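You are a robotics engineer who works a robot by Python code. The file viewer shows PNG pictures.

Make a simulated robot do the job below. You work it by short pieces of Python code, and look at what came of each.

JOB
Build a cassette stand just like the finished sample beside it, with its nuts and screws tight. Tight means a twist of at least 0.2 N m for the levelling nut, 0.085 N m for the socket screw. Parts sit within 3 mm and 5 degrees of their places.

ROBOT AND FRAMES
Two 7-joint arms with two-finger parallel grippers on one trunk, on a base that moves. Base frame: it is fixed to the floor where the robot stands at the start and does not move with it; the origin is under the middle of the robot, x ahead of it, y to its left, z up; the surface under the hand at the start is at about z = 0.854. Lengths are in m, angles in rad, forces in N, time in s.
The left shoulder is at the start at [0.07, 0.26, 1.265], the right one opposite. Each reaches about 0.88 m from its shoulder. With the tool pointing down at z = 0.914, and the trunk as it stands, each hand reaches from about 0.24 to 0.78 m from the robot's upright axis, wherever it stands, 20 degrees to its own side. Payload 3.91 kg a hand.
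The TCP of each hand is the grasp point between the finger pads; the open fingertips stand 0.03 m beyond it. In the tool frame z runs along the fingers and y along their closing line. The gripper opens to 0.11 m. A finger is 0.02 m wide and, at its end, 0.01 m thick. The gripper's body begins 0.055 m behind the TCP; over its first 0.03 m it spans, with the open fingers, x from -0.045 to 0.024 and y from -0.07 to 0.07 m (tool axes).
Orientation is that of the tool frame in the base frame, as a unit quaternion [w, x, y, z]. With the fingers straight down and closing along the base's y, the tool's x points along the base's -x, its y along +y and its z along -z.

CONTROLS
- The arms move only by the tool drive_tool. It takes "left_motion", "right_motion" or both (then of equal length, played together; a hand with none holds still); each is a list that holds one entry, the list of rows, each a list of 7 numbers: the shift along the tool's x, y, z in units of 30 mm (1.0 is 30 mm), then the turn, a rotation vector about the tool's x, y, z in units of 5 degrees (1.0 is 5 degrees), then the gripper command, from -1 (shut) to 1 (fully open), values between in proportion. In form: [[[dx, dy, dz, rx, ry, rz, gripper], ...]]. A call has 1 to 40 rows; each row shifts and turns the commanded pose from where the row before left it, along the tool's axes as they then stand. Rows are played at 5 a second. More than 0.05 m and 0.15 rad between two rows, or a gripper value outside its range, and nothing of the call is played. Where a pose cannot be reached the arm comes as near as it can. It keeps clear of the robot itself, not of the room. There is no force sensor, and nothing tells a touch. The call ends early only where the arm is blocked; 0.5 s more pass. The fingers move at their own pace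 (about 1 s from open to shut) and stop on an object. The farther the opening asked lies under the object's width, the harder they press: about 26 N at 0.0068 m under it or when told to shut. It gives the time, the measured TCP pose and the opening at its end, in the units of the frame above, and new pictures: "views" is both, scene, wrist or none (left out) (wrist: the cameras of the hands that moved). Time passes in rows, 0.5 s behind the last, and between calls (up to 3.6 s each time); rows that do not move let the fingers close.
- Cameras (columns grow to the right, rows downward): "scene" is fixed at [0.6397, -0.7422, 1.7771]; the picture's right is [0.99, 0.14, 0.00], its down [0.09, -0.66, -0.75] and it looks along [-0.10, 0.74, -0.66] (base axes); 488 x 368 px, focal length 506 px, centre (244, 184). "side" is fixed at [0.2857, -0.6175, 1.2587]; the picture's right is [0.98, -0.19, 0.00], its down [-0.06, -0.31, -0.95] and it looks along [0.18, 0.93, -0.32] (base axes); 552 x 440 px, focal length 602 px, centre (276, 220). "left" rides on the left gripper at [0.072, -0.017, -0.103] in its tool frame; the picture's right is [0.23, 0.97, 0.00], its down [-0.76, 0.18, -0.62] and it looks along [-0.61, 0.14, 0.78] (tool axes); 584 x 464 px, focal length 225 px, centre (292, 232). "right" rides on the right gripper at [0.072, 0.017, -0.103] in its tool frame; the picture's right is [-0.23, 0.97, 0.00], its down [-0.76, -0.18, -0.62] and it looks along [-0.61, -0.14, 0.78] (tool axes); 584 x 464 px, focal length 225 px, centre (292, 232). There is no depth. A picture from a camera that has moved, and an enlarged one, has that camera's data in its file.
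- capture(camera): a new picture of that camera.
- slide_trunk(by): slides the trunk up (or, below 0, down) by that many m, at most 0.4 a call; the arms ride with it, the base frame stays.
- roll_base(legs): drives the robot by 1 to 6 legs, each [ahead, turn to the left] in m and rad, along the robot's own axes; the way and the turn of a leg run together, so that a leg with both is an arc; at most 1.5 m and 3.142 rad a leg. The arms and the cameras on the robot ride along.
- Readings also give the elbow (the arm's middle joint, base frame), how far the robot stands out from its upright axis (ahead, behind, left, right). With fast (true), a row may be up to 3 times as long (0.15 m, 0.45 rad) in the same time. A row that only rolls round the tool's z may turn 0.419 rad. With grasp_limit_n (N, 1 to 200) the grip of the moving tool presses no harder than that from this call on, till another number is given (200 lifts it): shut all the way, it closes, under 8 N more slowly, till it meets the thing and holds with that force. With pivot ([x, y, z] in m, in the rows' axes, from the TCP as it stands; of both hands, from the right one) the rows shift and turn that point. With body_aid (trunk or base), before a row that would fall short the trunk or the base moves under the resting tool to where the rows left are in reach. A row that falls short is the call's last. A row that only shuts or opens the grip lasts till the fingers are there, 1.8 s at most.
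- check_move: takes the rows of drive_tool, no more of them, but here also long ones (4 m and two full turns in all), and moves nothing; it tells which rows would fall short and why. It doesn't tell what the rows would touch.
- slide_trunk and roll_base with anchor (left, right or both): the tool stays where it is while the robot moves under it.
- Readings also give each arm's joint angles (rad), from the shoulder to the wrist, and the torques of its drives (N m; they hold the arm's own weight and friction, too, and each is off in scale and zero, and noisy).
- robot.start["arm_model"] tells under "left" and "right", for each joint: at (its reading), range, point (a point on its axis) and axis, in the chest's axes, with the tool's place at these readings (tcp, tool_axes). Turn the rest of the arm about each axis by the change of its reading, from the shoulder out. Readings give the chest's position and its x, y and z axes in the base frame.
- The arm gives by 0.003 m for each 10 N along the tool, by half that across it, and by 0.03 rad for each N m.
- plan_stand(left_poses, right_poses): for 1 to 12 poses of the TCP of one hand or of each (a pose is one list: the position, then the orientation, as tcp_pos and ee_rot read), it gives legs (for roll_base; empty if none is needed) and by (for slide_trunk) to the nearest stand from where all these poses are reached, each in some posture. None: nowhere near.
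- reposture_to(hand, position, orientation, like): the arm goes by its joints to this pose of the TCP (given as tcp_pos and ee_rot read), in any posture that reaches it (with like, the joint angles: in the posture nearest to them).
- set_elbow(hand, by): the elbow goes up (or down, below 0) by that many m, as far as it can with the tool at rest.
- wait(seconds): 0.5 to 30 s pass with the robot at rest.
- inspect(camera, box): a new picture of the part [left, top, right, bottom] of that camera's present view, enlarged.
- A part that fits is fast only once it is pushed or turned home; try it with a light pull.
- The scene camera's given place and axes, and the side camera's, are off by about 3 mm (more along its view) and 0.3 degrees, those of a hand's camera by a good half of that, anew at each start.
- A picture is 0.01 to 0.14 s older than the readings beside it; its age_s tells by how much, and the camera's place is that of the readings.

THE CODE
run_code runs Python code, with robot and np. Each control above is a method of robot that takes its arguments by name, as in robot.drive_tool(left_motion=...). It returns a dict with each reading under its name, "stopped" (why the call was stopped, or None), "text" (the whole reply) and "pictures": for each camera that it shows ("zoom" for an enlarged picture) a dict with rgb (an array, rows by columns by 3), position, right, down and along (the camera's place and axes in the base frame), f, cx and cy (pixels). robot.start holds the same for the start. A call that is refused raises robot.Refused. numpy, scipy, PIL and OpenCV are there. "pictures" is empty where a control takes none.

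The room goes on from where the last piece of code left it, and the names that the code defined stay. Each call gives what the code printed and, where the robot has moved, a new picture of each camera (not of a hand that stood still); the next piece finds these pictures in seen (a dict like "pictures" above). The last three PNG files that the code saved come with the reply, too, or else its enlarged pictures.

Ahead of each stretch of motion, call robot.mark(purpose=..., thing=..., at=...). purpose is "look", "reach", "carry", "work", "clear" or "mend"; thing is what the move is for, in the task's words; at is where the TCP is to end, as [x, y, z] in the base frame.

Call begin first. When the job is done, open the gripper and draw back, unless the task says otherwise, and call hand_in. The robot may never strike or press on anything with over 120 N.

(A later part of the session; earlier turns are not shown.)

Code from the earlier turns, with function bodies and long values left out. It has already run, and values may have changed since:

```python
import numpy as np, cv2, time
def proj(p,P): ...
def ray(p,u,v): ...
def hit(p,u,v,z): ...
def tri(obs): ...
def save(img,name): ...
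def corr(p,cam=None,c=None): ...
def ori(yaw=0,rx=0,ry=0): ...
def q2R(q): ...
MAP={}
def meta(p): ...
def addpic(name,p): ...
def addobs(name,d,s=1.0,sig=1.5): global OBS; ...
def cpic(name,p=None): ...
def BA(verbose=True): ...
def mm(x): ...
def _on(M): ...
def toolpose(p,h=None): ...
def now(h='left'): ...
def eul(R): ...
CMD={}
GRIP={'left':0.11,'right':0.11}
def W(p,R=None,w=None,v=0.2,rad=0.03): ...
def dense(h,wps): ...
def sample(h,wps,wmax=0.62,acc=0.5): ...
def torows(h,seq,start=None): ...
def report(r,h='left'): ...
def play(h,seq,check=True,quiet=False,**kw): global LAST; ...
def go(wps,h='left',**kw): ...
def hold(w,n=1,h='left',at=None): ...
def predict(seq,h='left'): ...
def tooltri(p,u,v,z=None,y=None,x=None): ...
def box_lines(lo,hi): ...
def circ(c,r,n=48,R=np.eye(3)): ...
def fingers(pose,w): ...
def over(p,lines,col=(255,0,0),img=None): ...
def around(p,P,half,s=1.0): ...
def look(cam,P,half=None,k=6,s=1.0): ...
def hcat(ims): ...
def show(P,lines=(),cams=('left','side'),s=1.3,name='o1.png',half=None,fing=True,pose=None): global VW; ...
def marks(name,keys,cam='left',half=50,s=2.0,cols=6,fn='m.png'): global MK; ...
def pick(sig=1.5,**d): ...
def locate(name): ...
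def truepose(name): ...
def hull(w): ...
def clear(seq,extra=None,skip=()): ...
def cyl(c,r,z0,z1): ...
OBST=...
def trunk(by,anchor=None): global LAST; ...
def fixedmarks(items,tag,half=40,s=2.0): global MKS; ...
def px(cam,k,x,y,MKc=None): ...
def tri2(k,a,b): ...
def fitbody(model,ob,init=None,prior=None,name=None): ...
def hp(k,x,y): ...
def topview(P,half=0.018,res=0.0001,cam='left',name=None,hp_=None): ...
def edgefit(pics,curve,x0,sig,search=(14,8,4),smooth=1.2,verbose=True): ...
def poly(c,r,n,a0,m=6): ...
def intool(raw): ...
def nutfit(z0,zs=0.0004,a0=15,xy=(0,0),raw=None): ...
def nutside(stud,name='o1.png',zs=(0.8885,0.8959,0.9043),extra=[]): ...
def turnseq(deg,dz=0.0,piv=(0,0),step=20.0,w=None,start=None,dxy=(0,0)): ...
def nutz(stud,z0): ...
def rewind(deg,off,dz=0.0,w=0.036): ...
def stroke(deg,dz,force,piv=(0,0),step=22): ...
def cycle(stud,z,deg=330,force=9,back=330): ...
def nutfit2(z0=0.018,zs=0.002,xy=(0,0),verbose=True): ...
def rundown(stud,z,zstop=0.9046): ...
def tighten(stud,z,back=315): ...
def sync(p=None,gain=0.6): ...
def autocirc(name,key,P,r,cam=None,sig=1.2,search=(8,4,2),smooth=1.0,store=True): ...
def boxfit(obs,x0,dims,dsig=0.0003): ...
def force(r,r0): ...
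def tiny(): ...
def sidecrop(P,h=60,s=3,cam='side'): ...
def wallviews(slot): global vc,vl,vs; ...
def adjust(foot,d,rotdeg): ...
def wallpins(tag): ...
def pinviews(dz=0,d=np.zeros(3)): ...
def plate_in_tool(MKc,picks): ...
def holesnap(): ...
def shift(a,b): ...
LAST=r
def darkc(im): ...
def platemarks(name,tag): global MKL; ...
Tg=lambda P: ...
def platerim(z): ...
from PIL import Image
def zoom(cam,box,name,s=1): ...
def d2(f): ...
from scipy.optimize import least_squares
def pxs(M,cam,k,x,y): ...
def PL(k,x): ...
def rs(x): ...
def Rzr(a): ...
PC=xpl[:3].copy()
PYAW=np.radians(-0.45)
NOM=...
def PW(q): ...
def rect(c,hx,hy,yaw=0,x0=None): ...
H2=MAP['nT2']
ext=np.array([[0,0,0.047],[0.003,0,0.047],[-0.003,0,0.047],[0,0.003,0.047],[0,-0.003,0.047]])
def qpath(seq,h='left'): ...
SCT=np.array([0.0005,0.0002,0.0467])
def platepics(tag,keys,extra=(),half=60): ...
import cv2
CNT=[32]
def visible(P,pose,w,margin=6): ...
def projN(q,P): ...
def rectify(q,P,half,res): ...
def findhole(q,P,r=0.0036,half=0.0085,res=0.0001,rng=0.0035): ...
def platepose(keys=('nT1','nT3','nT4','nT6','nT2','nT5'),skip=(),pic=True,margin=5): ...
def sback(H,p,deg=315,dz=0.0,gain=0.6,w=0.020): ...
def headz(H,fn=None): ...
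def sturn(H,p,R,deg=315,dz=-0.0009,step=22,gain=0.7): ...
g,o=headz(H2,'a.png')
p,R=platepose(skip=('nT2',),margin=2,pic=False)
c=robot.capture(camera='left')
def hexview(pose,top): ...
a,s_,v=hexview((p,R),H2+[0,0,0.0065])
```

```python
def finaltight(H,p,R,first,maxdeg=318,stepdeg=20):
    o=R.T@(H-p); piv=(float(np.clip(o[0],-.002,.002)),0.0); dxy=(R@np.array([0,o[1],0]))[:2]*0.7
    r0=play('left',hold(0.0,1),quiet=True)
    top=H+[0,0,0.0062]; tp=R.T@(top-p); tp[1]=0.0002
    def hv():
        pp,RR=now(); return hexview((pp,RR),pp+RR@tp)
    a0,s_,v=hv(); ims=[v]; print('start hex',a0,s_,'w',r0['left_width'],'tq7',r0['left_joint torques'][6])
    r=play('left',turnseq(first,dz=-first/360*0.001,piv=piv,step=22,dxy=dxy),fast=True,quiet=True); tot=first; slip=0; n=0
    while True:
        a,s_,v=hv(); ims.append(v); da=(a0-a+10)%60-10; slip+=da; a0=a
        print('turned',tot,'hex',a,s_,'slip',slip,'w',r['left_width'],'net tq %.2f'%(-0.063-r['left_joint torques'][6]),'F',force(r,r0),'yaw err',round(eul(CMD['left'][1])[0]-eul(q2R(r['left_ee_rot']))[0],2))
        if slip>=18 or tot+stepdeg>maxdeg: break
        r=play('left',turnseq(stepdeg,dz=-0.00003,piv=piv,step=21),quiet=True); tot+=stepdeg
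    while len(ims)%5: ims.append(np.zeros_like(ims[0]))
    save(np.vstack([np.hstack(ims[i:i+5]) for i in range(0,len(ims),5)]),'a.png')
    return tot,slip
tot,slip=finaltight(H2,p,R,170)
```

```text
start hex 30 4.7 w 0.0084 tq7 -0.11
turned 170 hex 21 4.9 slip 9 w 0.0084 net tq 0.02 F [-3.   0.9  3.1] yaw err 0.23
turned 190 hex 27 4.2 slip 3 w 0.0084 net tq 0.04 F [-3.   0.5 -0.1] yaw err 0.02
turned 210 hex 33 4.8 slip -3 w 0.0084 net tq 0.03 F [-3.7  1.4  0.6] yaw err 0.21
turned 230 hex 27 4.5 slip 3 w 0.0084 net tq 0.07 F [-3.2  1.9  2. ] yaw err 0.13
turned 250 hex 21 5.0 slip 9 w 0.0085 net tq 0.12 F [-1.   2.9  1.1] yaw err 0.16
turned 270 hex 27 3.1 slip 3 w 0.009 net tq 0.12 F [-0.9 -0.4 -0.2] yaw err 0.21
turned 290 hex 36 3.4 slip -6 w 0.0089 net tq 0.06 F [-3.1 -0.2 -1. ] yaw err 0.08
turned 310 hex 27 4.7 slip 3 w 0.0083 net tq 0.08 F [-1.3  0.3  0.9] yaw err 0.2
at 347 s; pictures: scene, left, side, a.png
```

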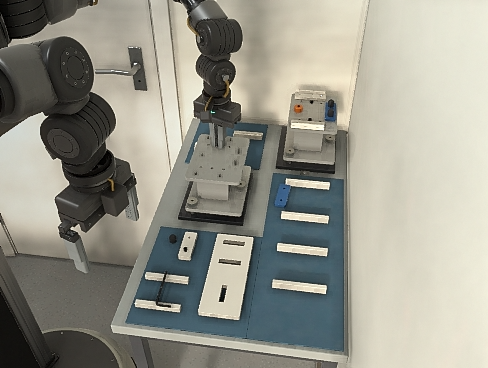

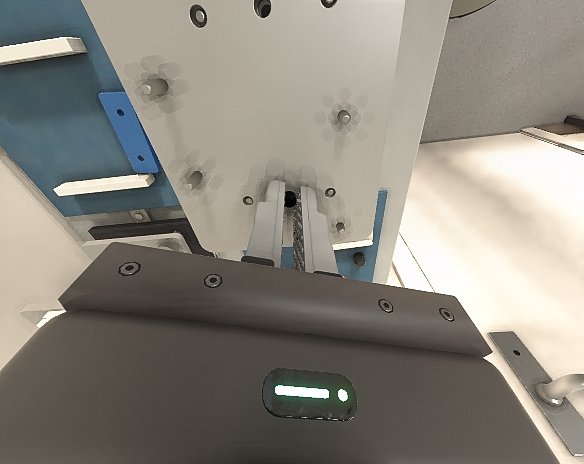

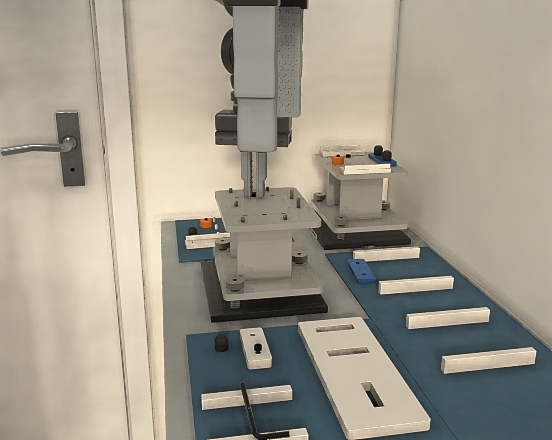

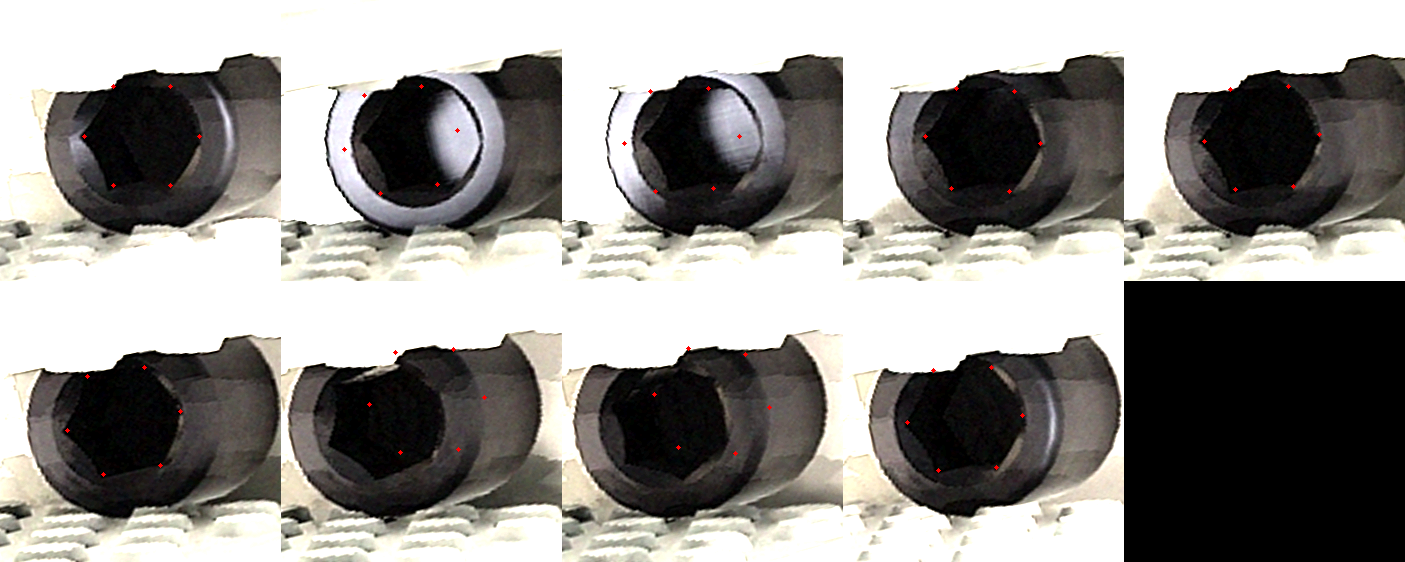

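```python
def tqavg(n):
    T=[robot.wait(seconds=0.5) for _ in range(n)]
    t=np.array([x['left_joint torques'][6] for x in T]); print(t,'mean %.3f'%t.mean(),'w',T[-1]['left_width'],'j7',T[-1]['left_joint angles'][6]); return t
r=play('left',turnseq(12,piv=(-0.0005,0),step=21),quiet=True); print(r['left_joint torques'][6],r['left_width'],r['left_joint angles'][6])
tA=tqavg(8)
```

```text
-0.18 0.009 -2.843
[-0.06 -0.09 -0.09 -0.1  -0.1  -0.1  -0.09 -0.11] mean -0.092 w 0.009 j7 -2.845
at 352 s; pictures: scene, left, side
```

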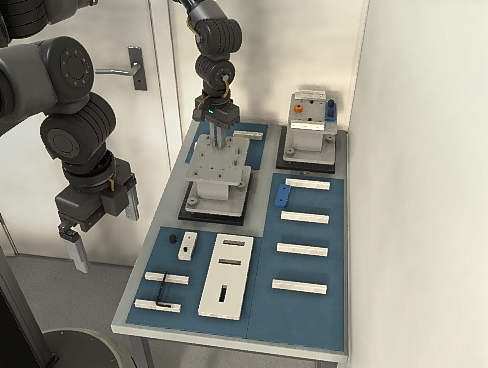

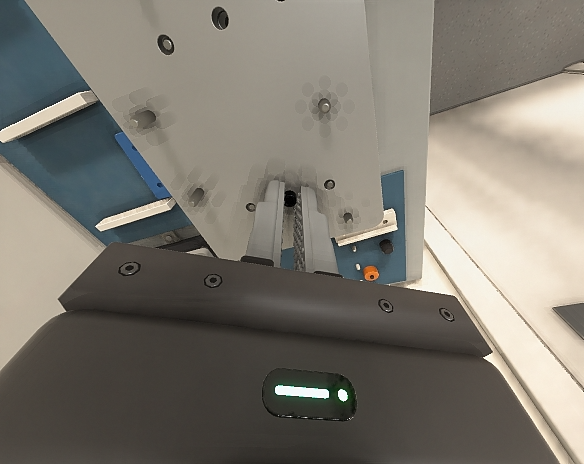

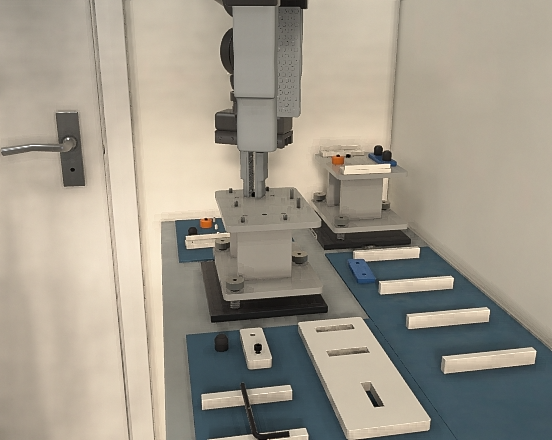

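```python
def hexworld(H,tag,gap=0.0):
    top=H+[0,0,0.006+gap]; q=cpic(tag,look('left',top))
    im,g=rectify(q,top,0.007,0.00005); G=cv2.GaussianBlur(im.astype(np.float32).mean(-1),(0,0),1.5); c0=(len(g)-1)/2; th=np.linspace(0,2*np.pi,120,endpoint=False)
    def ring(cx,cy,rr): return cv2.remap(G,(cx+rr*np.cos(th))[None].astype(np.float32),(cy+rr*np.sin(th))[None].astype(np.float32),cv2.INTER_LINEAR)[0]
    best=None
    for a in np.arange(-10,11,2.):
        for b in np.arange(-10,11,2.):
            for ang in np.radians(np.arange(0,60,1.5)):
                rr=50/np.cos((th-ang+np.pi/6)%(np.pi/3)-np.pi/6)
                s=np.mean(np.clip(ring(c0+a,c0+b,rr+3)-ring(c0+a,c0+b,rr-3),-5,5))
                if best is None or s>best[0]: best=(s,a,b,ang)
    s,a,b,ang=best
    v=np.ascontiguousarray(np.clip(im.astype(np.float32)*5,0,255).astype(np.uint8))
    for k in range(6): cv2.circle(v,(int(c0+a+57.7*np.cos(ang+np.pi/6+k*np.pi/3)),int(c0+b+57.7*np.sin(ang+np.pi/6+k*np.pi/3))),2,(255,0,0),-1)
    return round(float(np.degrees(ang)),1),round(float(s),1),cv2.resize(v,None,fx=2,fy=2)
lasttag=lambda:'L%da'%(CNT[0]-1)
p,R=platepose(skip=('nT2',),margin=2,pic=False); print(mm(p),eul(R))
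a1,s1,v1=hexworld(H2,lasttag()); print(a1,s1, headz(H2)[1])
r=sback(H2,p,deg=132,dz=0.0)
print('unloaded',r['left_joint torques'][6])
p,R=platepose(skip=('nT2',),margin=2,pic=False); print(mm(p),eul(R),'off',mm(H2-p))
assert np.linalg.norm((H2-p)[:2])<0.0016 and p[2]>1.0184
r=sturn(H2,p,R,deg=132,dz=0.0,step=24)
p,R=platepose(skip=('nT2',),margin=2,pic=False); print(mm(p),eul(R))
a2,s2,v2=hexworld(H2,lasttag()); print(a2,s2, headz(H2)[1])
save(np.hstack([v1,v2]),'a.png')
```

```text
L43a res [ 0.3 -0.5  1.  -0.3 -1.1  0.2  0.1  0.7] corr [-0.38  1.61  1.11] [-0.018  0.02  -0.052]
[ 430.4  285.2 1018.4] [58.    0.09 -0.22]
42.0 3.9 [-0.15 -0.2  -0.15 -0.2 ]
unloaded -0.11
L44a res [-0.7  0.7  0.2 -0.1  0.4 -0.4  0.2 -0.4] corr [-0.32 -0.19 -0.2 ] [ 0.009  0.014 -0.034]
[ 431.5  285.3 1018.5] [-169.99   -0.03    0.1 ] off [ -0.5  -0.1 -31.5]
t 356.5 w 0.0085 0.0086 F [ 0.5  0.2 -0.4] j7 -2.841 tq7 -0.16 elbow [0.2929, 0.4381, 1.3891]
L45a res [ 1.7 -2.4  3.  -0.6 -1.4  1.6 -1.8  0.4] corr [-0.42 -0.    0.62] [ 0.038  0.104 -0.179]
[ 430.6  285.  1018.5] [58.18 -0.07 -0.03]
39.0 3.7 [-0.2  -0.2  -0.15 10.  ]
at 357 s; pictures: scene, side, t.png, a.png
```

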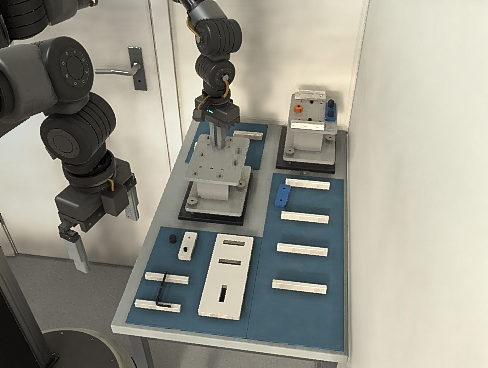

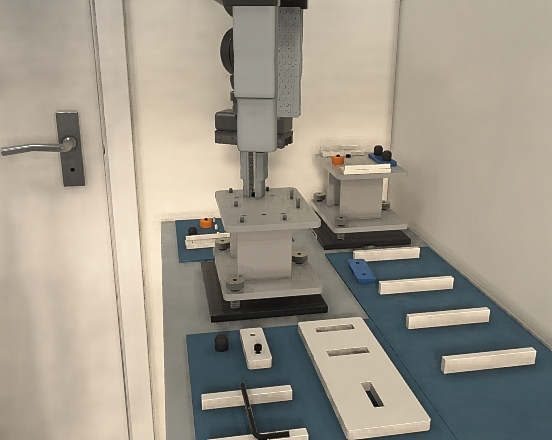

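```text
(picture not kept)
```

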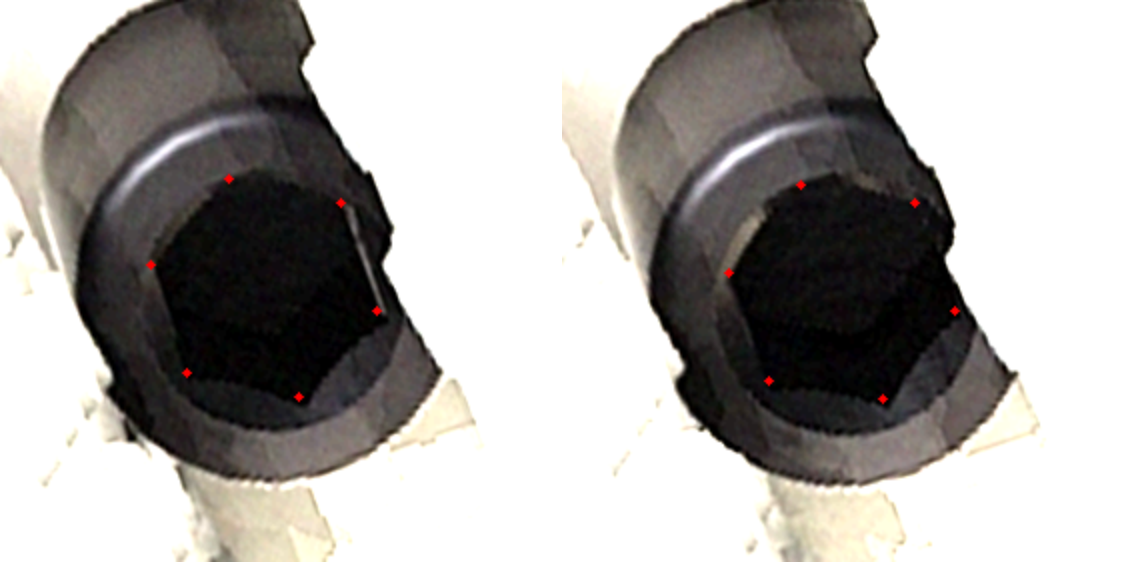

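```python
OBST['scrT2']=((H2-[.005,.005,0]).tolist(),(H2+[.005,.005,0.006]).tolist())
S=MAP['scr2']; pc,Rc=CMD['left']; y0=eul(Rc)[0]-360; print(y0)
g0=GRIP['left']; GRIP['left']=0.022
seq=sample('left',[W(pc+[0,0,0.03],ori(y0+8),0.024,v=0.15,rad=0.015),W([0.415,0.17,1.052],ori(y0+65),0.026,v=0.22,rad=0.03),W([S[0],S[1]+0.01,1.03],ori(y0+120),0.026,v=0.22,rad=0.05),W([S[0],S[1],0.96],ori(-165),0.026,v=0.15,rad=0.02),W([S[0],S[1],0.922],ori(-165),0.026,v=0.12,rad=0.005),W([S[0],S[1],0.912],ori(-165),0.026,v=0.025)],wmax=1.2)
GRIP['left']=g0
predict(seq); clear(seq)
for p_,R_,w_ in seq: print(mm(p_),np.round(eul(R_),1),round(w_,3))
robot.mark(purpose='clear',thing='first socket screw',at=[float(H2[0]),float(H2[1]),1.048])
play('left',hold(0.022,1),quiet=True)
robot.mark(purpose='reach',thing='second socket screw',at=[float(S[0]),float(S[1]),0.898])
r=play('left',seq,fast=True)
marks('L46m',['scr2','capR','matRc','nR',('hole1',MAP['scr1']-[0,0,0.0099]),'matRn'],half=60,s=2.0,cols=6)
show(S,[circ(S,0.005),circ(S-[0,0,0.006],0.005)])
```

```text
-302.0
rows 17 max elbow y 0.443 max ik err 0.0000 end q [ 1.26  0.66 -2.01  1.89 -1.03 -0.42  0.19] end elbow [0.429 0.228 1.294]
clearance mm: {'scrT2': (np.float64(6.5), 0), 'scr2': (np.float64(10.7), 16), 'top': (np.float64(11.1), 0), 'wallA': (np.float64(12.8), 0), 'holder': (np.float64(17.5), 16), 'npL1': (np.float64(19.7), 0), 'capR': (np.float64(20.5), 16), 'web': (np.float64(22.2), 0), 'npL2': (np.float64(23.6), 0), 'npO': (np.float64(25.7), 2), 'npR1': (np.float64(26.1), 5), 'table': (np.float64(29.8), 16), 'npR2': (np.float64(29.8), 5)}
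[ 431.3  284.5 1028.3] [60.4  0.   0. ] 0.023
[ 430.2  277.1 1048.1] [69.  0.  0.] 0.024
[ 426.7  252.2 1050. ] [82.1  0.   0. ] 0.025
[ 422.9  225.9 1050.6] [95.2  0.   0. ] 0.025
[ 419.2  199.6 1051.3] [108.3   0.    0. ] 0.025
[ 415.3  173.4 1050.8] [121.3   0.    0. ] 0.026
[ 410.2  142.  1047.4] [134.4   0.    0. ] 0.026
[ 404.7  110.  1042.2] [147.5   0.    0. ] 0.026
[ 399.2   77.9 1037. ] [160.6   0.    0. ] 0.026
[ 394.4   49.3 1028.2] [173.7   0.    0. ] 0.026
[ 392.1   33.1 1007.1] [-176.7    0.     0. ] 0.026
[391.8  27.9 979.1] [-169.6    0.     0. ] 0.026
[391.8  25.5 953.3] [-165.    0.    0.] 0.026
[391.8  25.2 931. ] [-165.    0.    0.] 0.026
[391.8  25.2 920.9] [-165.    0.    0.] 0.026
[391.8  25.2 916.1] [-165.    0.    0.] 0.026
[391.8  25.2 912. ] [-165.    0.    0.] 0.026
t 361.1 stopped: None | tcp [392.4  25.6 911.9] [-165.06    0.12    0.39] | err [ 0.6   0.39 -0.13] [ 0.12  0.39 -0.06] | w 0.0254
   q [1.288, 0.648, -2.056, 1.887, -1.0, -0.403, 0.204] tq [19.0, 1.97, 5.39, 2.46, 0.02, -0.2, -0.01] elbow [0.4308, 0.2184, 1.3004] trunk 0.029
panel x offsets [0, 763]
at 361 s; pictures: scene, left, side, m.png, o1.png
```

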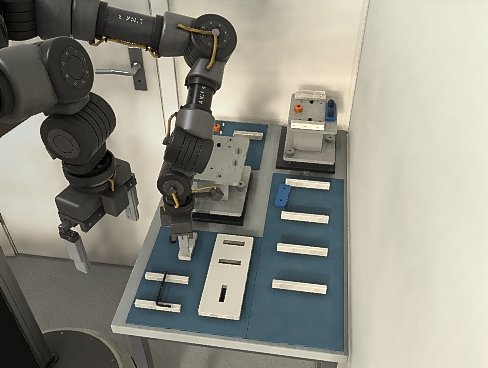

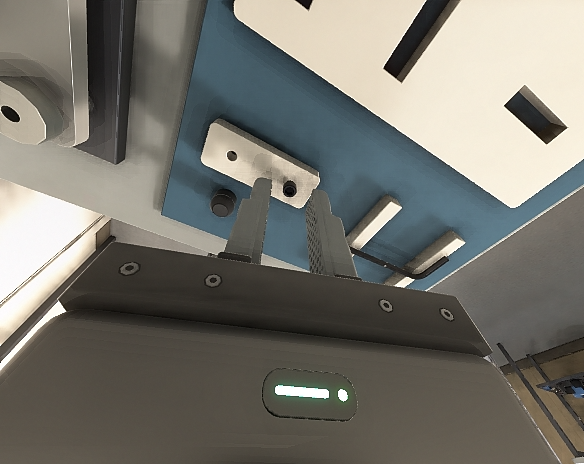

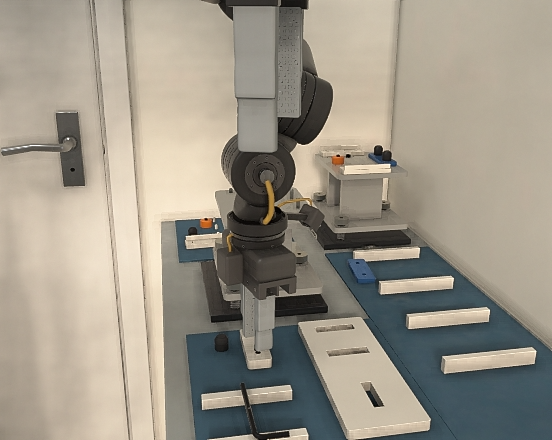

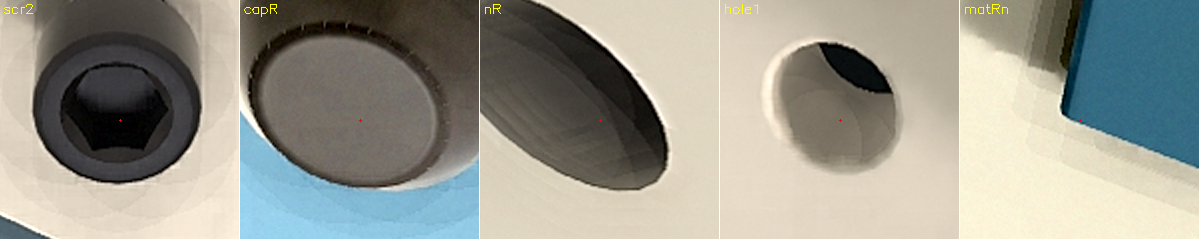

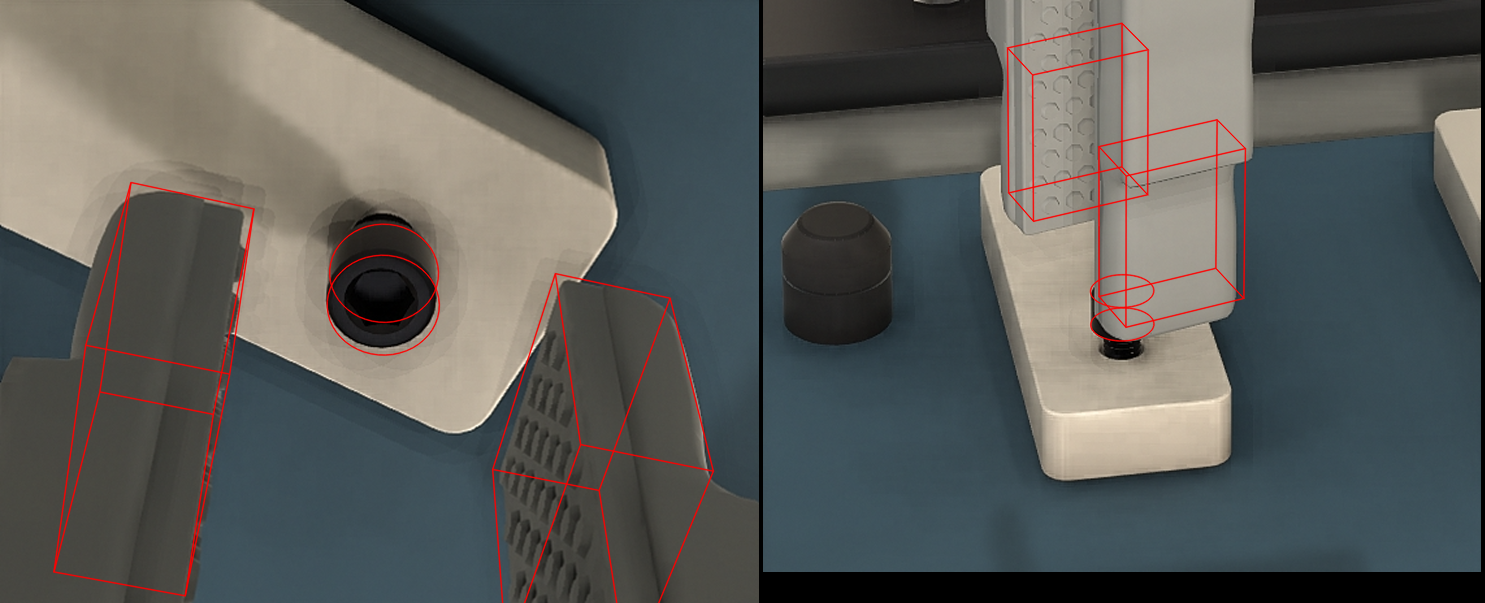

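```python
pick(scr2=(117,111),capR=(348,108),matRn=(1061,114))
p,R=locate('L46m'); print(mm(p),eul(R))
o=hp('scr2',117,111); X=hit(o[0],o[1],o[2],S[2]); print('scr2',mm(X),'in tool',mm(R.T@(X-p)))
pc,Rc=CMD['left']; d=np.array([X[0],X[1],0.8985])-p; print(mm(d))
assert np.linalg.norm(d[:2])<0.003
seq=sample('left',[W(pc+[d[0],d[1],-0.006],Rc,0.022,v=0.025,rad=0.002),W(pc+d,Rc,0.020,v=0.015)])
r0=play('left',seq)
r=play('left',hold(0.0,1))
print(force(r,r0))
show(S,[circ(S,0.005),circ(S-[0,0,0.006],0.005)])
```

```text
L46m res [-0.8 -0.6  0.1  1.2  1.1 -0.4] corr [0.21 0.37 1.33] [-0.01   0.036 -0.01 ]
[391.6  24.8 911.1] [-165.03    0.1     0.39]
scr2 [391.8  25.  873.9] in tool [ 0.5 -0.  37.2]
[  0.2   0.2 -12.6]
t 362.2 stopped: None | tcp [391.9  23.6 898.2] [-165.09    0.21   -0.03] | err [-0.18 -1.84 -1.18] [ 0.21 -0.03 -0.09] | w 0.0205
   q [1.26, 0.639, -2.059, 1.857, -0.977, -0.422, 0.183] tq [19.03, 1.91, 5.2, 2.23, 0.1, -0.19, -0.07] elbow [0.4306, 0.22, 1.293] trunk 0.029
t 363.0 stopped: None | tcp [391.9  25.2 898.9] [-165.      0.29   -0.14] | err [-0.21 -0.2  -0.56] [ 0.29 -0.14  0.  ] | w 0.0089
   q [1.26, 0.639, -2.059, 1.857, -0.979, -0.422, 0.183] tq [18.78, 1.76, 4.78, 2.42, -0.03, -0.08, -0.01] elbow [0.4299, 0.2173, 1.2918] trunk 0.029
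[ 0.7 -0.4  0. ]
panel x offsets [0, 763]
at 363 s; pictures: scene, left, side, o1.png
```

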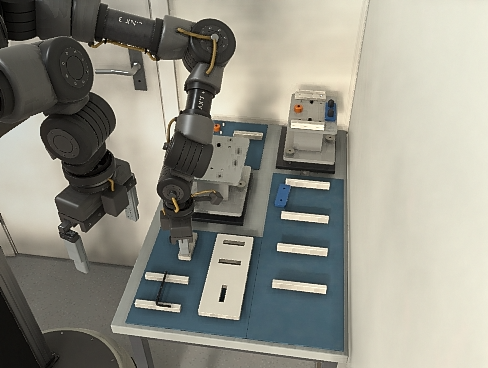

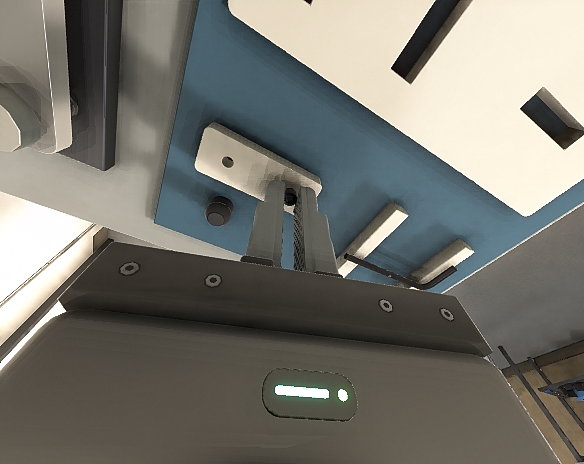

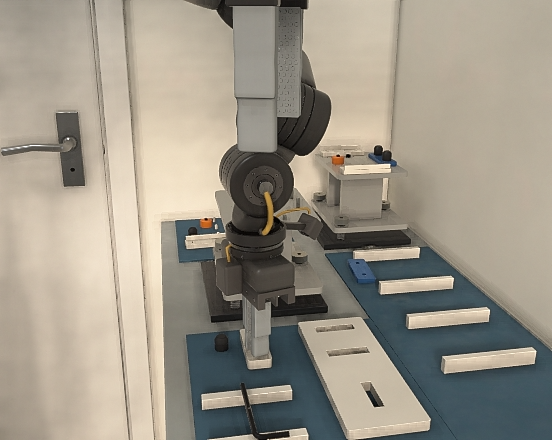

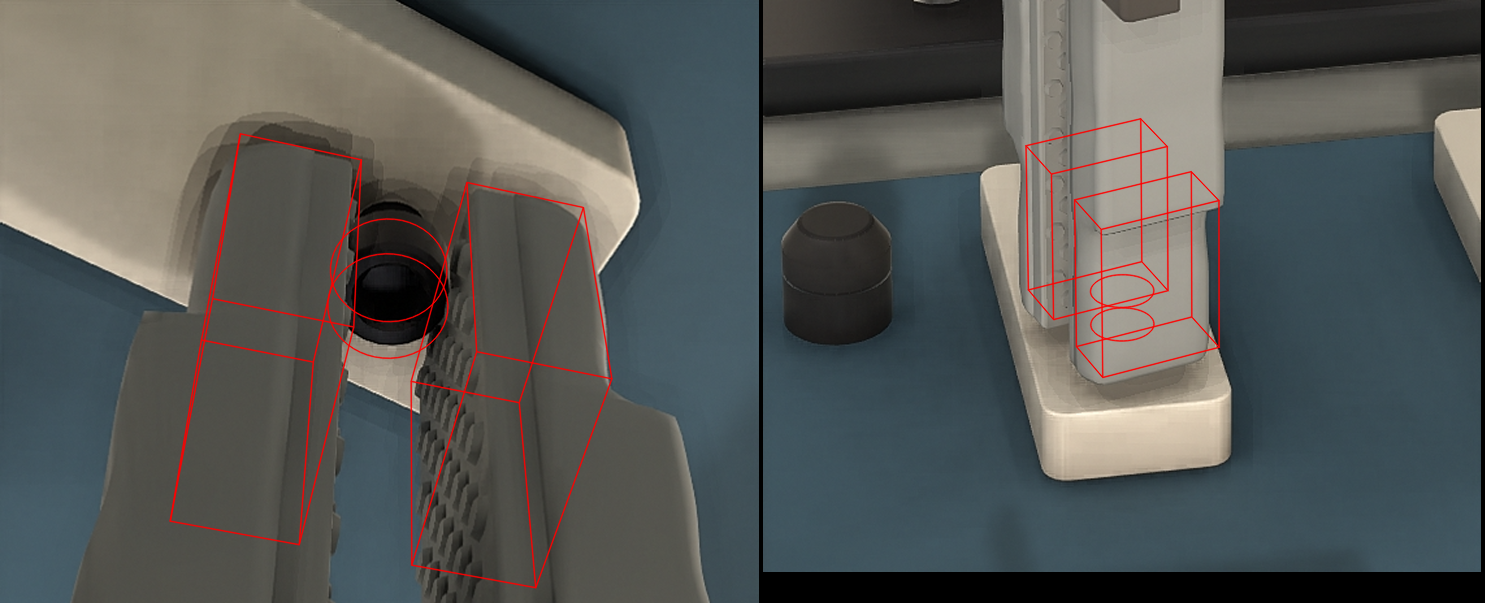

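```python
OBST.pop('scr2'); H5=MAP['nT5']; pc,Rc=CMD['left']; Rt=ori(2)
seq=sample('left',[W(pc+[0,0,0.018],Rc,0.0,v=0.04,rad=0.002),W([0.393,0.035,1.05],ori(-95),0.0,v=0.2,rad=0.04),W([H5[0],H5[1],1.062],Rt,0.0,v=0.2,rad=0.015),W([H5[0],H5[1],1.048],Rt,0.0,v=0.05,rad=0.002),W([H5[0],H5[1],1.040],Rt,0.0,v=0.013)],wmax=1.1)
predict(seq); Q=qpath(seq); print(max(q[6] for q,e in Q),min(q[4] for q,e in Q))
clear([(p_,R_,0.009) for p_,R_,w_ in seq[3:]],extra=ext)
assert max(e for q,e in Q)<1e-4 and max(q[6] for q,e in Q)<2.93
robot.mark(purpose='carry',thing='second socket screw',at=[float(H5[0]),float(H5[1]),1.023])
r=play('left',seq,fast=True)
p,R=platepose(skip=('nT2','nT5'),margin=2); print(mm(p),eul(R))
tip=p+R@SCT; head=p+R@np.array([0,0,0.0255])
fixedmarks([('tip',tip)],'F47',half=50,s=3.0)
marks('L47m',['nT5',('tip',tip),('head',head),'npO','npR1','npR2','npB1','npB2'],half=60,s=2.0,cols=4)
```

```text
rows 22 max elbow y 0.398 max ik err 0.0000 end q [ 1.53  1.21 -1.91  2.08 -1.24 -0.2   2.79] end elbow [0.347 0.396 1.386]
2.8068606703635393 -1.296846693513274
clearance mm: {'top': (np.float64(5.8), 18), 'wallB': (np.float64(7.5), 18), 'npR2': (np.float64(21.8), 18), 'npR1': (np.float64(27.6), 11), 'holder': (np.float64(27.8), 0), 'web': (np.float64(29.7), 18)}
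t 367.8 stopped: None | tcp [ 430.   192.7 1039.1] [ 1.76 -0.09 -0.09] | err [-0.19 -0.55 -0.92] [-0.09 -0.09 -0.24] | w 0.0089
   q [1.571, 1.197, -1.974, 2.086, -1.213, -0.192, 2.793] tq [13.8, 0.87, 6.05, 1.06, 0.11, -0.13, -0.1] elbow [0.3469, 0.3938, 1.391] trunk 0.029
L46a res [ 0.4 -1.9  1.8 -1.1 -1.6  2.4] corr [ 0.22 -0.25 -0.38] [ 0.014  0.06  -0.101]
[ 429.5  192.9 1039.2] [ 1.88 -0.11 -0.08]
at 368 s; pictures: scene, left, side, pp.png, f.png, m.png
```

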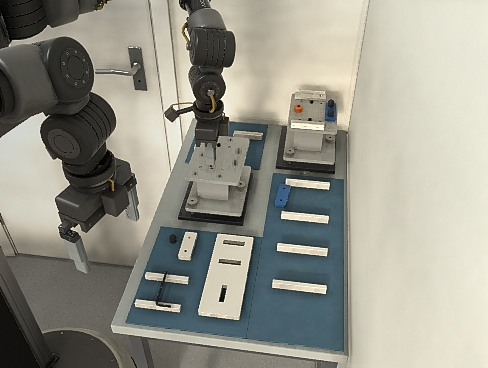

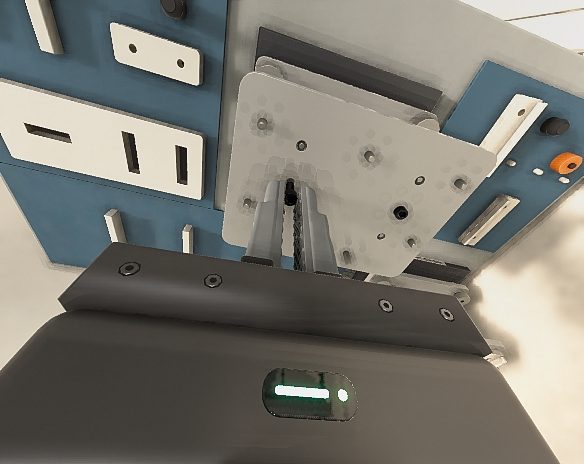

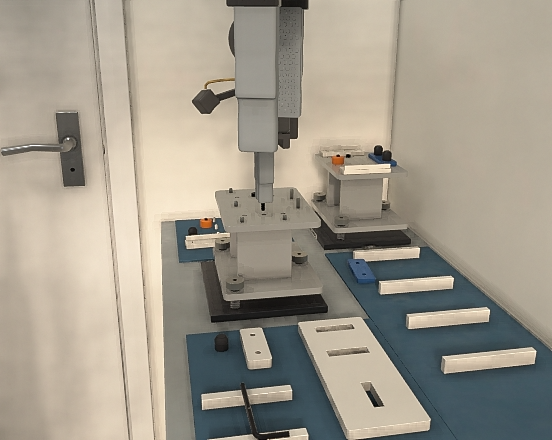

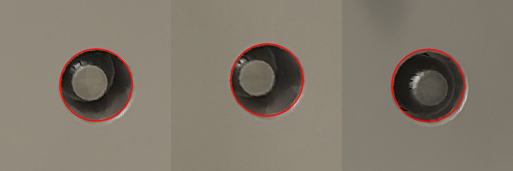

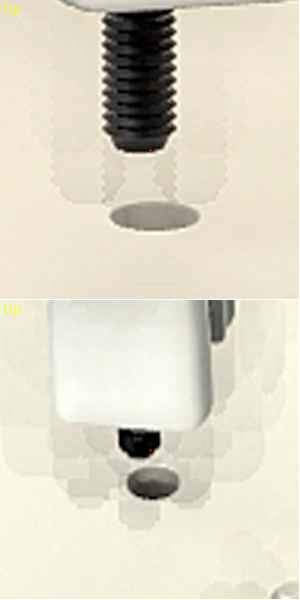

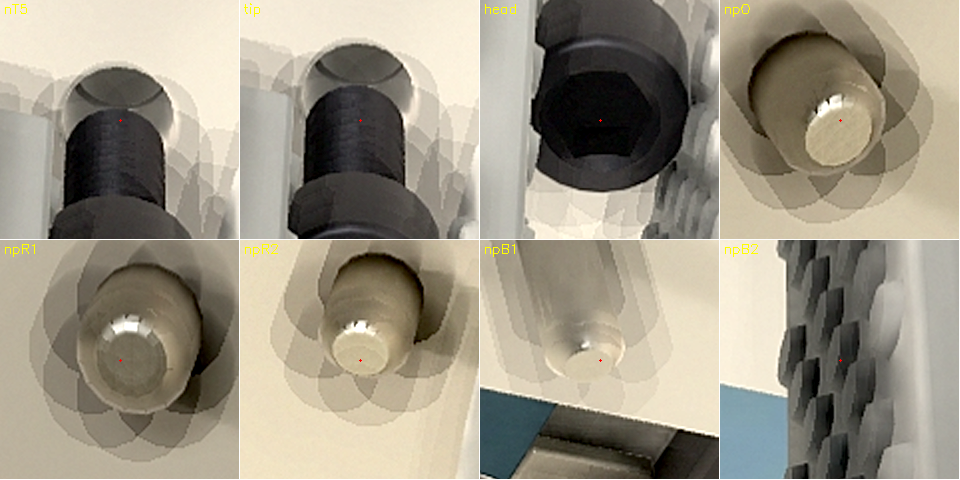

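```python
pick(nT5=(119,124),npO=(838,136),npR1=(132,365),npR2=(360,354),npB1=(591,364))
p,R=locate('L47m'); print(mm(p),eul(R))
Xt=tri2('tip',(139.5,149),(139,451.5)); Xh=tri2('tip',(155,216),(152.5,483))
Xt2,e=tri([px('side','tip',139.5,141),px('scene','tip',139,445.5),hp('tip',355,129)]); print('thread end',mm(Xt2),e,'tool',mm(R.T@(Xt2-p)))
print('tip in tool',mm(R.T@(Xt-p)))
o=hp('head',608,114)
for z in (0.024,0.025): 
    oo,dd=ray(o[0],o[1],o[2]); oo=R.T@(oo-p); dd=R.T@dd; print(z,mm(oo+dd*(z-oo[2])/dd[2]))
print(mm(H5),mm(CMD['left'][0]))
```

```text
L47m res [ 0.8 -0.  -0.4 -2.4 -2.1  0.9  1.   2.4  1.5 -1. ] corr [-0.16 -0.07 -0.79] [ 0.004  0.059 -0.142]
[ 429.5  192.5 1039.7] [ 1.91 -0.14 -0.09]
tip [427.9 191.6 993.2] [0.09, 0.09]
tip [429.3 192.4 987.2] [0.03, 0.03]
thread end [428.1 192.4 993.8] [0.29, 0.45, 0.63] tool [ 1.4 -0.  45.8]
tip in tool [ 1.7 -0.7 46.5]
0.024 [ 1.8  0.4 24. ]
0.025 [ 1.2  0.5 25. ]
[430.2 193.3 987. ] [ 430.2  193.3 1040. ]
at 368 s; pictures: none, as the robot has not moved
```

```python
keys=['nT1','nT3','nT4','nT6','npO','npL1','npL2','npR1','npR2','npB1','npB2']
fixedmarks([(k,MAP[k]) for k in keys[:6]],'F48a',half=40,s=2.5); Image.open('f.png').save('a.png'); MKS_a={k:dict(v) for k,v in MKS.items()}
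fixedmarks([(k,MAP[k]) for k in keys[6:]],'F48b',half=40,s=2.5); MKS_b={k:dict(v) for k,v in MKS.items()}
```

```text
at 368 s; pictures: a.png, f.png
```

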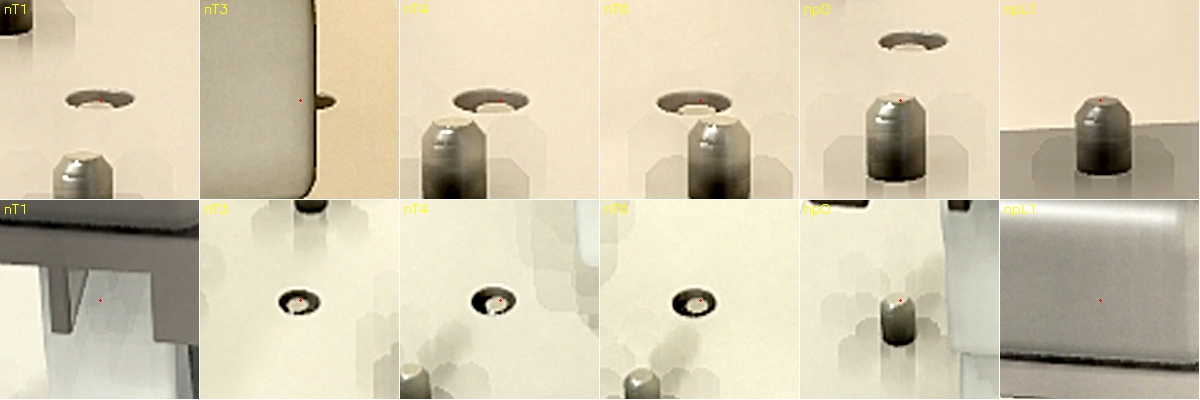

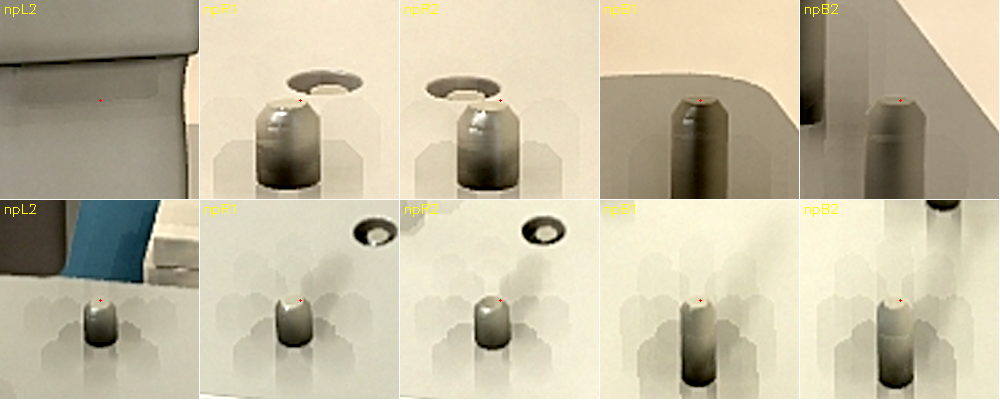

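```python
def fitplate(obs):
    global PC,PYAW
    def PLn(k,x): return x[:3]+Rzr(x[3])@(np.array(NOM[k],float)/1000)
    def rs(x): return np.concatenate([np.array(proj(o[0],PLn(k,x)))-np.array(o[1:3]) for k,o in obs])
    so=least_squares(rs,np.r_[PC,PYAW],x_scale=1e-3); print(mm(so.x[:3]),np.degrees(so.x[3]),np.round(so.fun,1))
    PC=so.x[:3].copy(); PYAW=so.x[3]
    for k,v in NOM.items(): MAP[k]=PW(v)
obs=[]
for k,(x,y) in dict(nT1=(100,99),nT4=(491,101),nT6=(694.5,103),npO=(896,98.5),npL1=(1103,99.5)).items(): obs.append((k,pxs(MKS_a,'side',k,x,y)))
for k,(x,y) in dict(nT3=(299,302),nT4=(494,301),nT6=(694,303),npO=(898,299.5)).items(): obs.append((k,pxs(MKS_a,'scene',k,x,y)))
for k,(x,y) in dict(npR1=(288,101.5),npR2=(488.5,103.5),npB1=(700,101),npB2=(895.5,101)).items(): obs.append((k,pxs(MKS_b,'side',k,x,y)))
for k,(x,y) in dict(npL2=(100,300),npR1=(293,300.5),npR2=(492,302),npB1=(697,301.5),npB2=(895,302)).items(): obs.append((k,pxs(MKS_b,'scene',k,x,y)))
fitplate(obs); H5=MAP['nT5']; H2=MAP['nT2']; print(mm(H5),mm(H2))
p,R=locate('L47m'); print(mm(p),eul(R))
Xt2,e=tri([px('side','tip',139.5,141,None) if False else pxs(MKS_F47,'side','tip',139.5,141),hp('tip',355,129)]) if 'MKS_F47' in globals() else (None,None)
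o=hp('tip',355,129); oo,dd=ray(o[0],o[1],o[2]); X=oo+dd*((p[2]-0.0458)-oo[2])/dd[2]; print('thread end by hand cam',mm(X),mm(R.T@(X-p)))
tiny()
```

```text
[430.1 238.8 987.1] -0.973915738341166 [ 0.   0.3  0.1 -0.3 -0.7 -0.5 -0.1  0.5 -0.3 -0.   0.   0.1  0.2 -0.4 -0.  -0.4 -0.3  0.2  0.1 -0.5  0.5 -0.6 -0.   0.3  0.1  0.5  0.2  0.8 -0.  -0.4  0.1
 -0.1  0.3  0.6 -0.   0.4]
[429.3 192.8 987.1] [430.9 284.8 987.1]
L47m res [ 0.8 -0.2  0.3 -0.7 -0.5 -0.5  0.   1.3 -0.7  0.1] corr [-0.31 -0.72 -1.31] [ 0.015 -0.005 -0.014]
[ 428.7  192.1 1039.6] [ 1.77 -0.11 -0.08]
Traceback (most recent call last):
  File "code147", line 17, in <module>
    o=hp('tip',355,129); oo,dd=ray(o[0],o[1],o[2]); X=oo+dd*((p[2]-0.0458)-oo[2])/dd[2]; print('thread end by hand cam',mm(X),mm(R.T@(X-p)))
  File "code46", line 17, in px
    m=MKc or MKS[cam]; u0,v0,s,ox,oy=m['tiles'][k]; return (cpic(m['name']),u0+(x-ox)/s,v0+(y-oy)/s)
                                     ~~~~~~~~~~^^^
KeyError: 'tip'
at 368 s; pictures: none, as the robot has not moved
```

```python
pc,Rc=CMD['left']; d=np.array([0.0012,0.0007,0])
seq=sample('left',[W(pc+d+[0,0,-0.002],Rc,0.0,v=0.012,rad=0.001),W(pc+d+[0,0,-0.0042],Rc,0.0,v=0.012)])
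r=play('left',seq)
p,R=platepose(skip=('nT2','nT5'),margin=2,pic=False); tip=p+R@SCT; print(mm(p),'tip',mm(tip),'off',mm(H5-tip))
fixedmarks([('tip',tip)],'F49',half=50,s=3.0)
marks('L49m',['nT5','npO','npR1','npR2'],half=60,s=2.0,cols=4)
```

```text
t 368.7 stopped: None | tcp [ 429.4  193.2 1035.9] [ 1.73 -0.16  0.01] | err [-1.95 -0.81  0.14] [-0.16  0.01 -0.27] | w 0.0089
   q [1.56, 1.194, -1.976, 2.072, -1.201, -0.197, 2.782] tq [13.97, 0.76, 6.16, 1.01, 0.12, -0.12, -0.1] elbow [0.3509, 0.394, 1.3898] trunk 0.029
L47a res [-0.1 -0.3  0.  -0.6  0.1  0.7] corr [-0.04 -0.13  0.86] [ 0.006 -0.002 -0.021]
[ 429.9  193.2 1035.2] tip [429.4 193.3 988.5] off [-0.  -0.5 -1.4]
at 369 s; pictures: scene, left, side, t.png, f.png, m.png
```

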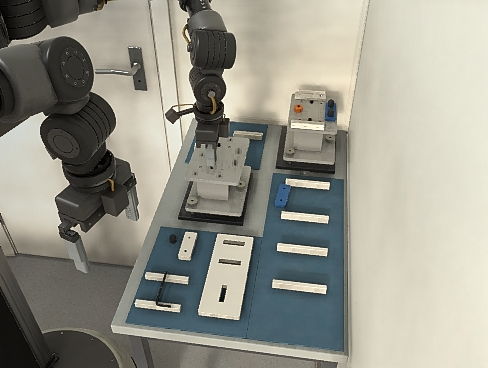

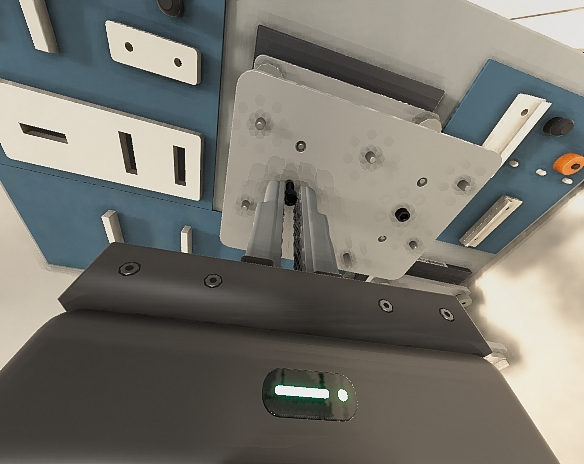

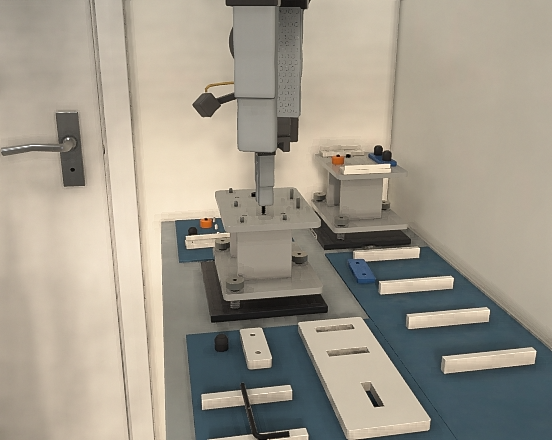

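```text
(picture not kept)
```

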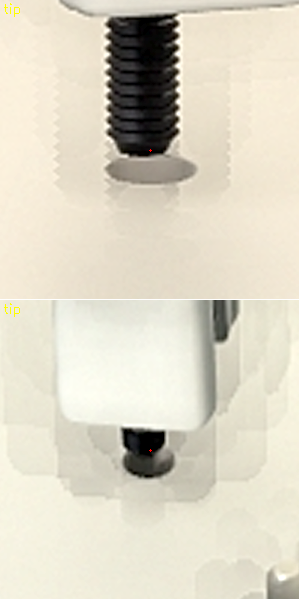

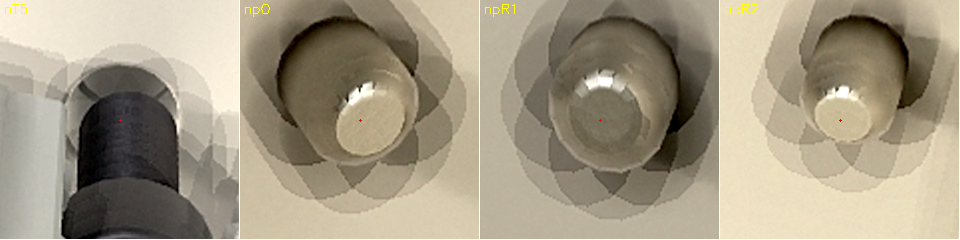

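```python
pc,Rc=CMD['left']; d=np.array([0.0007,-0.0002,0]); r0=LAST
seq=sample('left',[W(pc+d+[0,0,-0.002],Rc,0.0,v=0.01,rad=0.001),W(pc+d+[0,0,1.0212-pc[2]],Rc,0.0,v=0.012)])
r=play('left',seq); print(force(r,r0))
p,R=platepose(skip=('nT2','nT5'),margin=2,pic=False); tip=p+R@SCT; print(mm(p),'tip',mm(tip),'off',mm(H5-tip))
show(H5+[0,0,0.008],[circ(H5,0.0036)])
```

```text
t 370.4 stopped: None | tcp [ 430.4  192.6 1023.3] [ 1.7  -0.08 -0.11] | err [-1.74 -1.2   2.11] [-0.08 -0.11 -0.3 ] | w 0.0089
   q [1.524, 1.183, -1.979, 2.046, -1.169, -0.218, 2.761] tq [12.31, 0.09, 5.09, 0.98, 0.32, 0.02, -0.09] elbow [0.3525, 0.389, 1.3829] trunk 0.029
[0.3 1.  5.6]
L48a res [ 0.  -1.1  0.8 -1.  -0.5  1.6] corr [ 0.34 -0.22  0.67] [ 0.012  0.027 -0.062]
[ 430.5  193.  1022.6] tip [430.1 193.1 975.9] off [-0.7 -0.3 11.1]
panel x offsets [0, 763]
at 370 s; pictures: scene, left, side, t.png, o1.png
```

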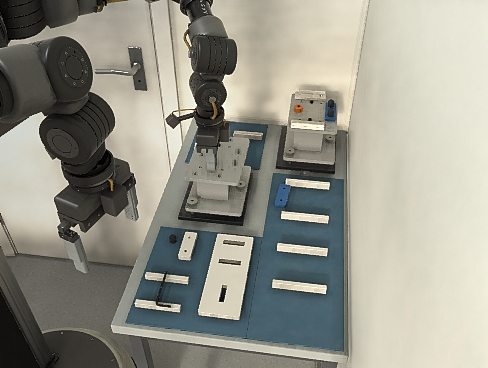

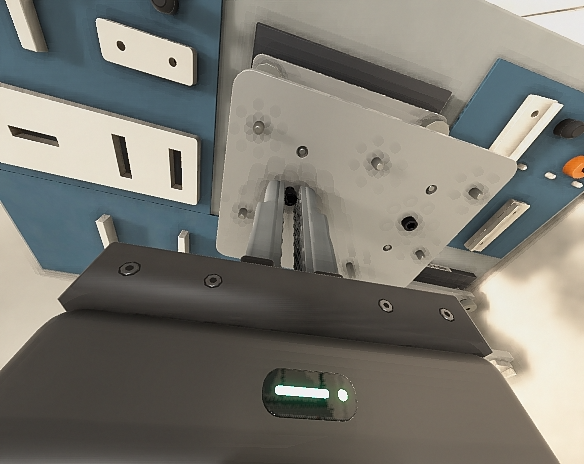

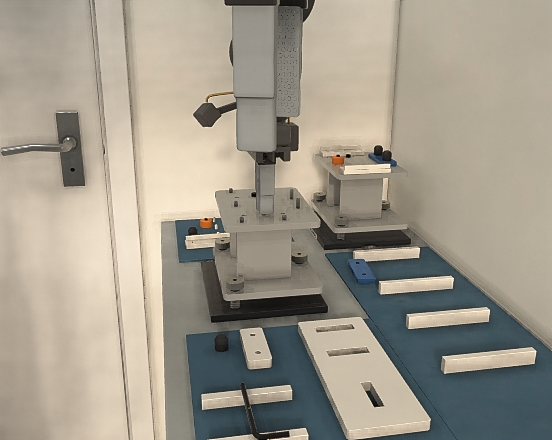

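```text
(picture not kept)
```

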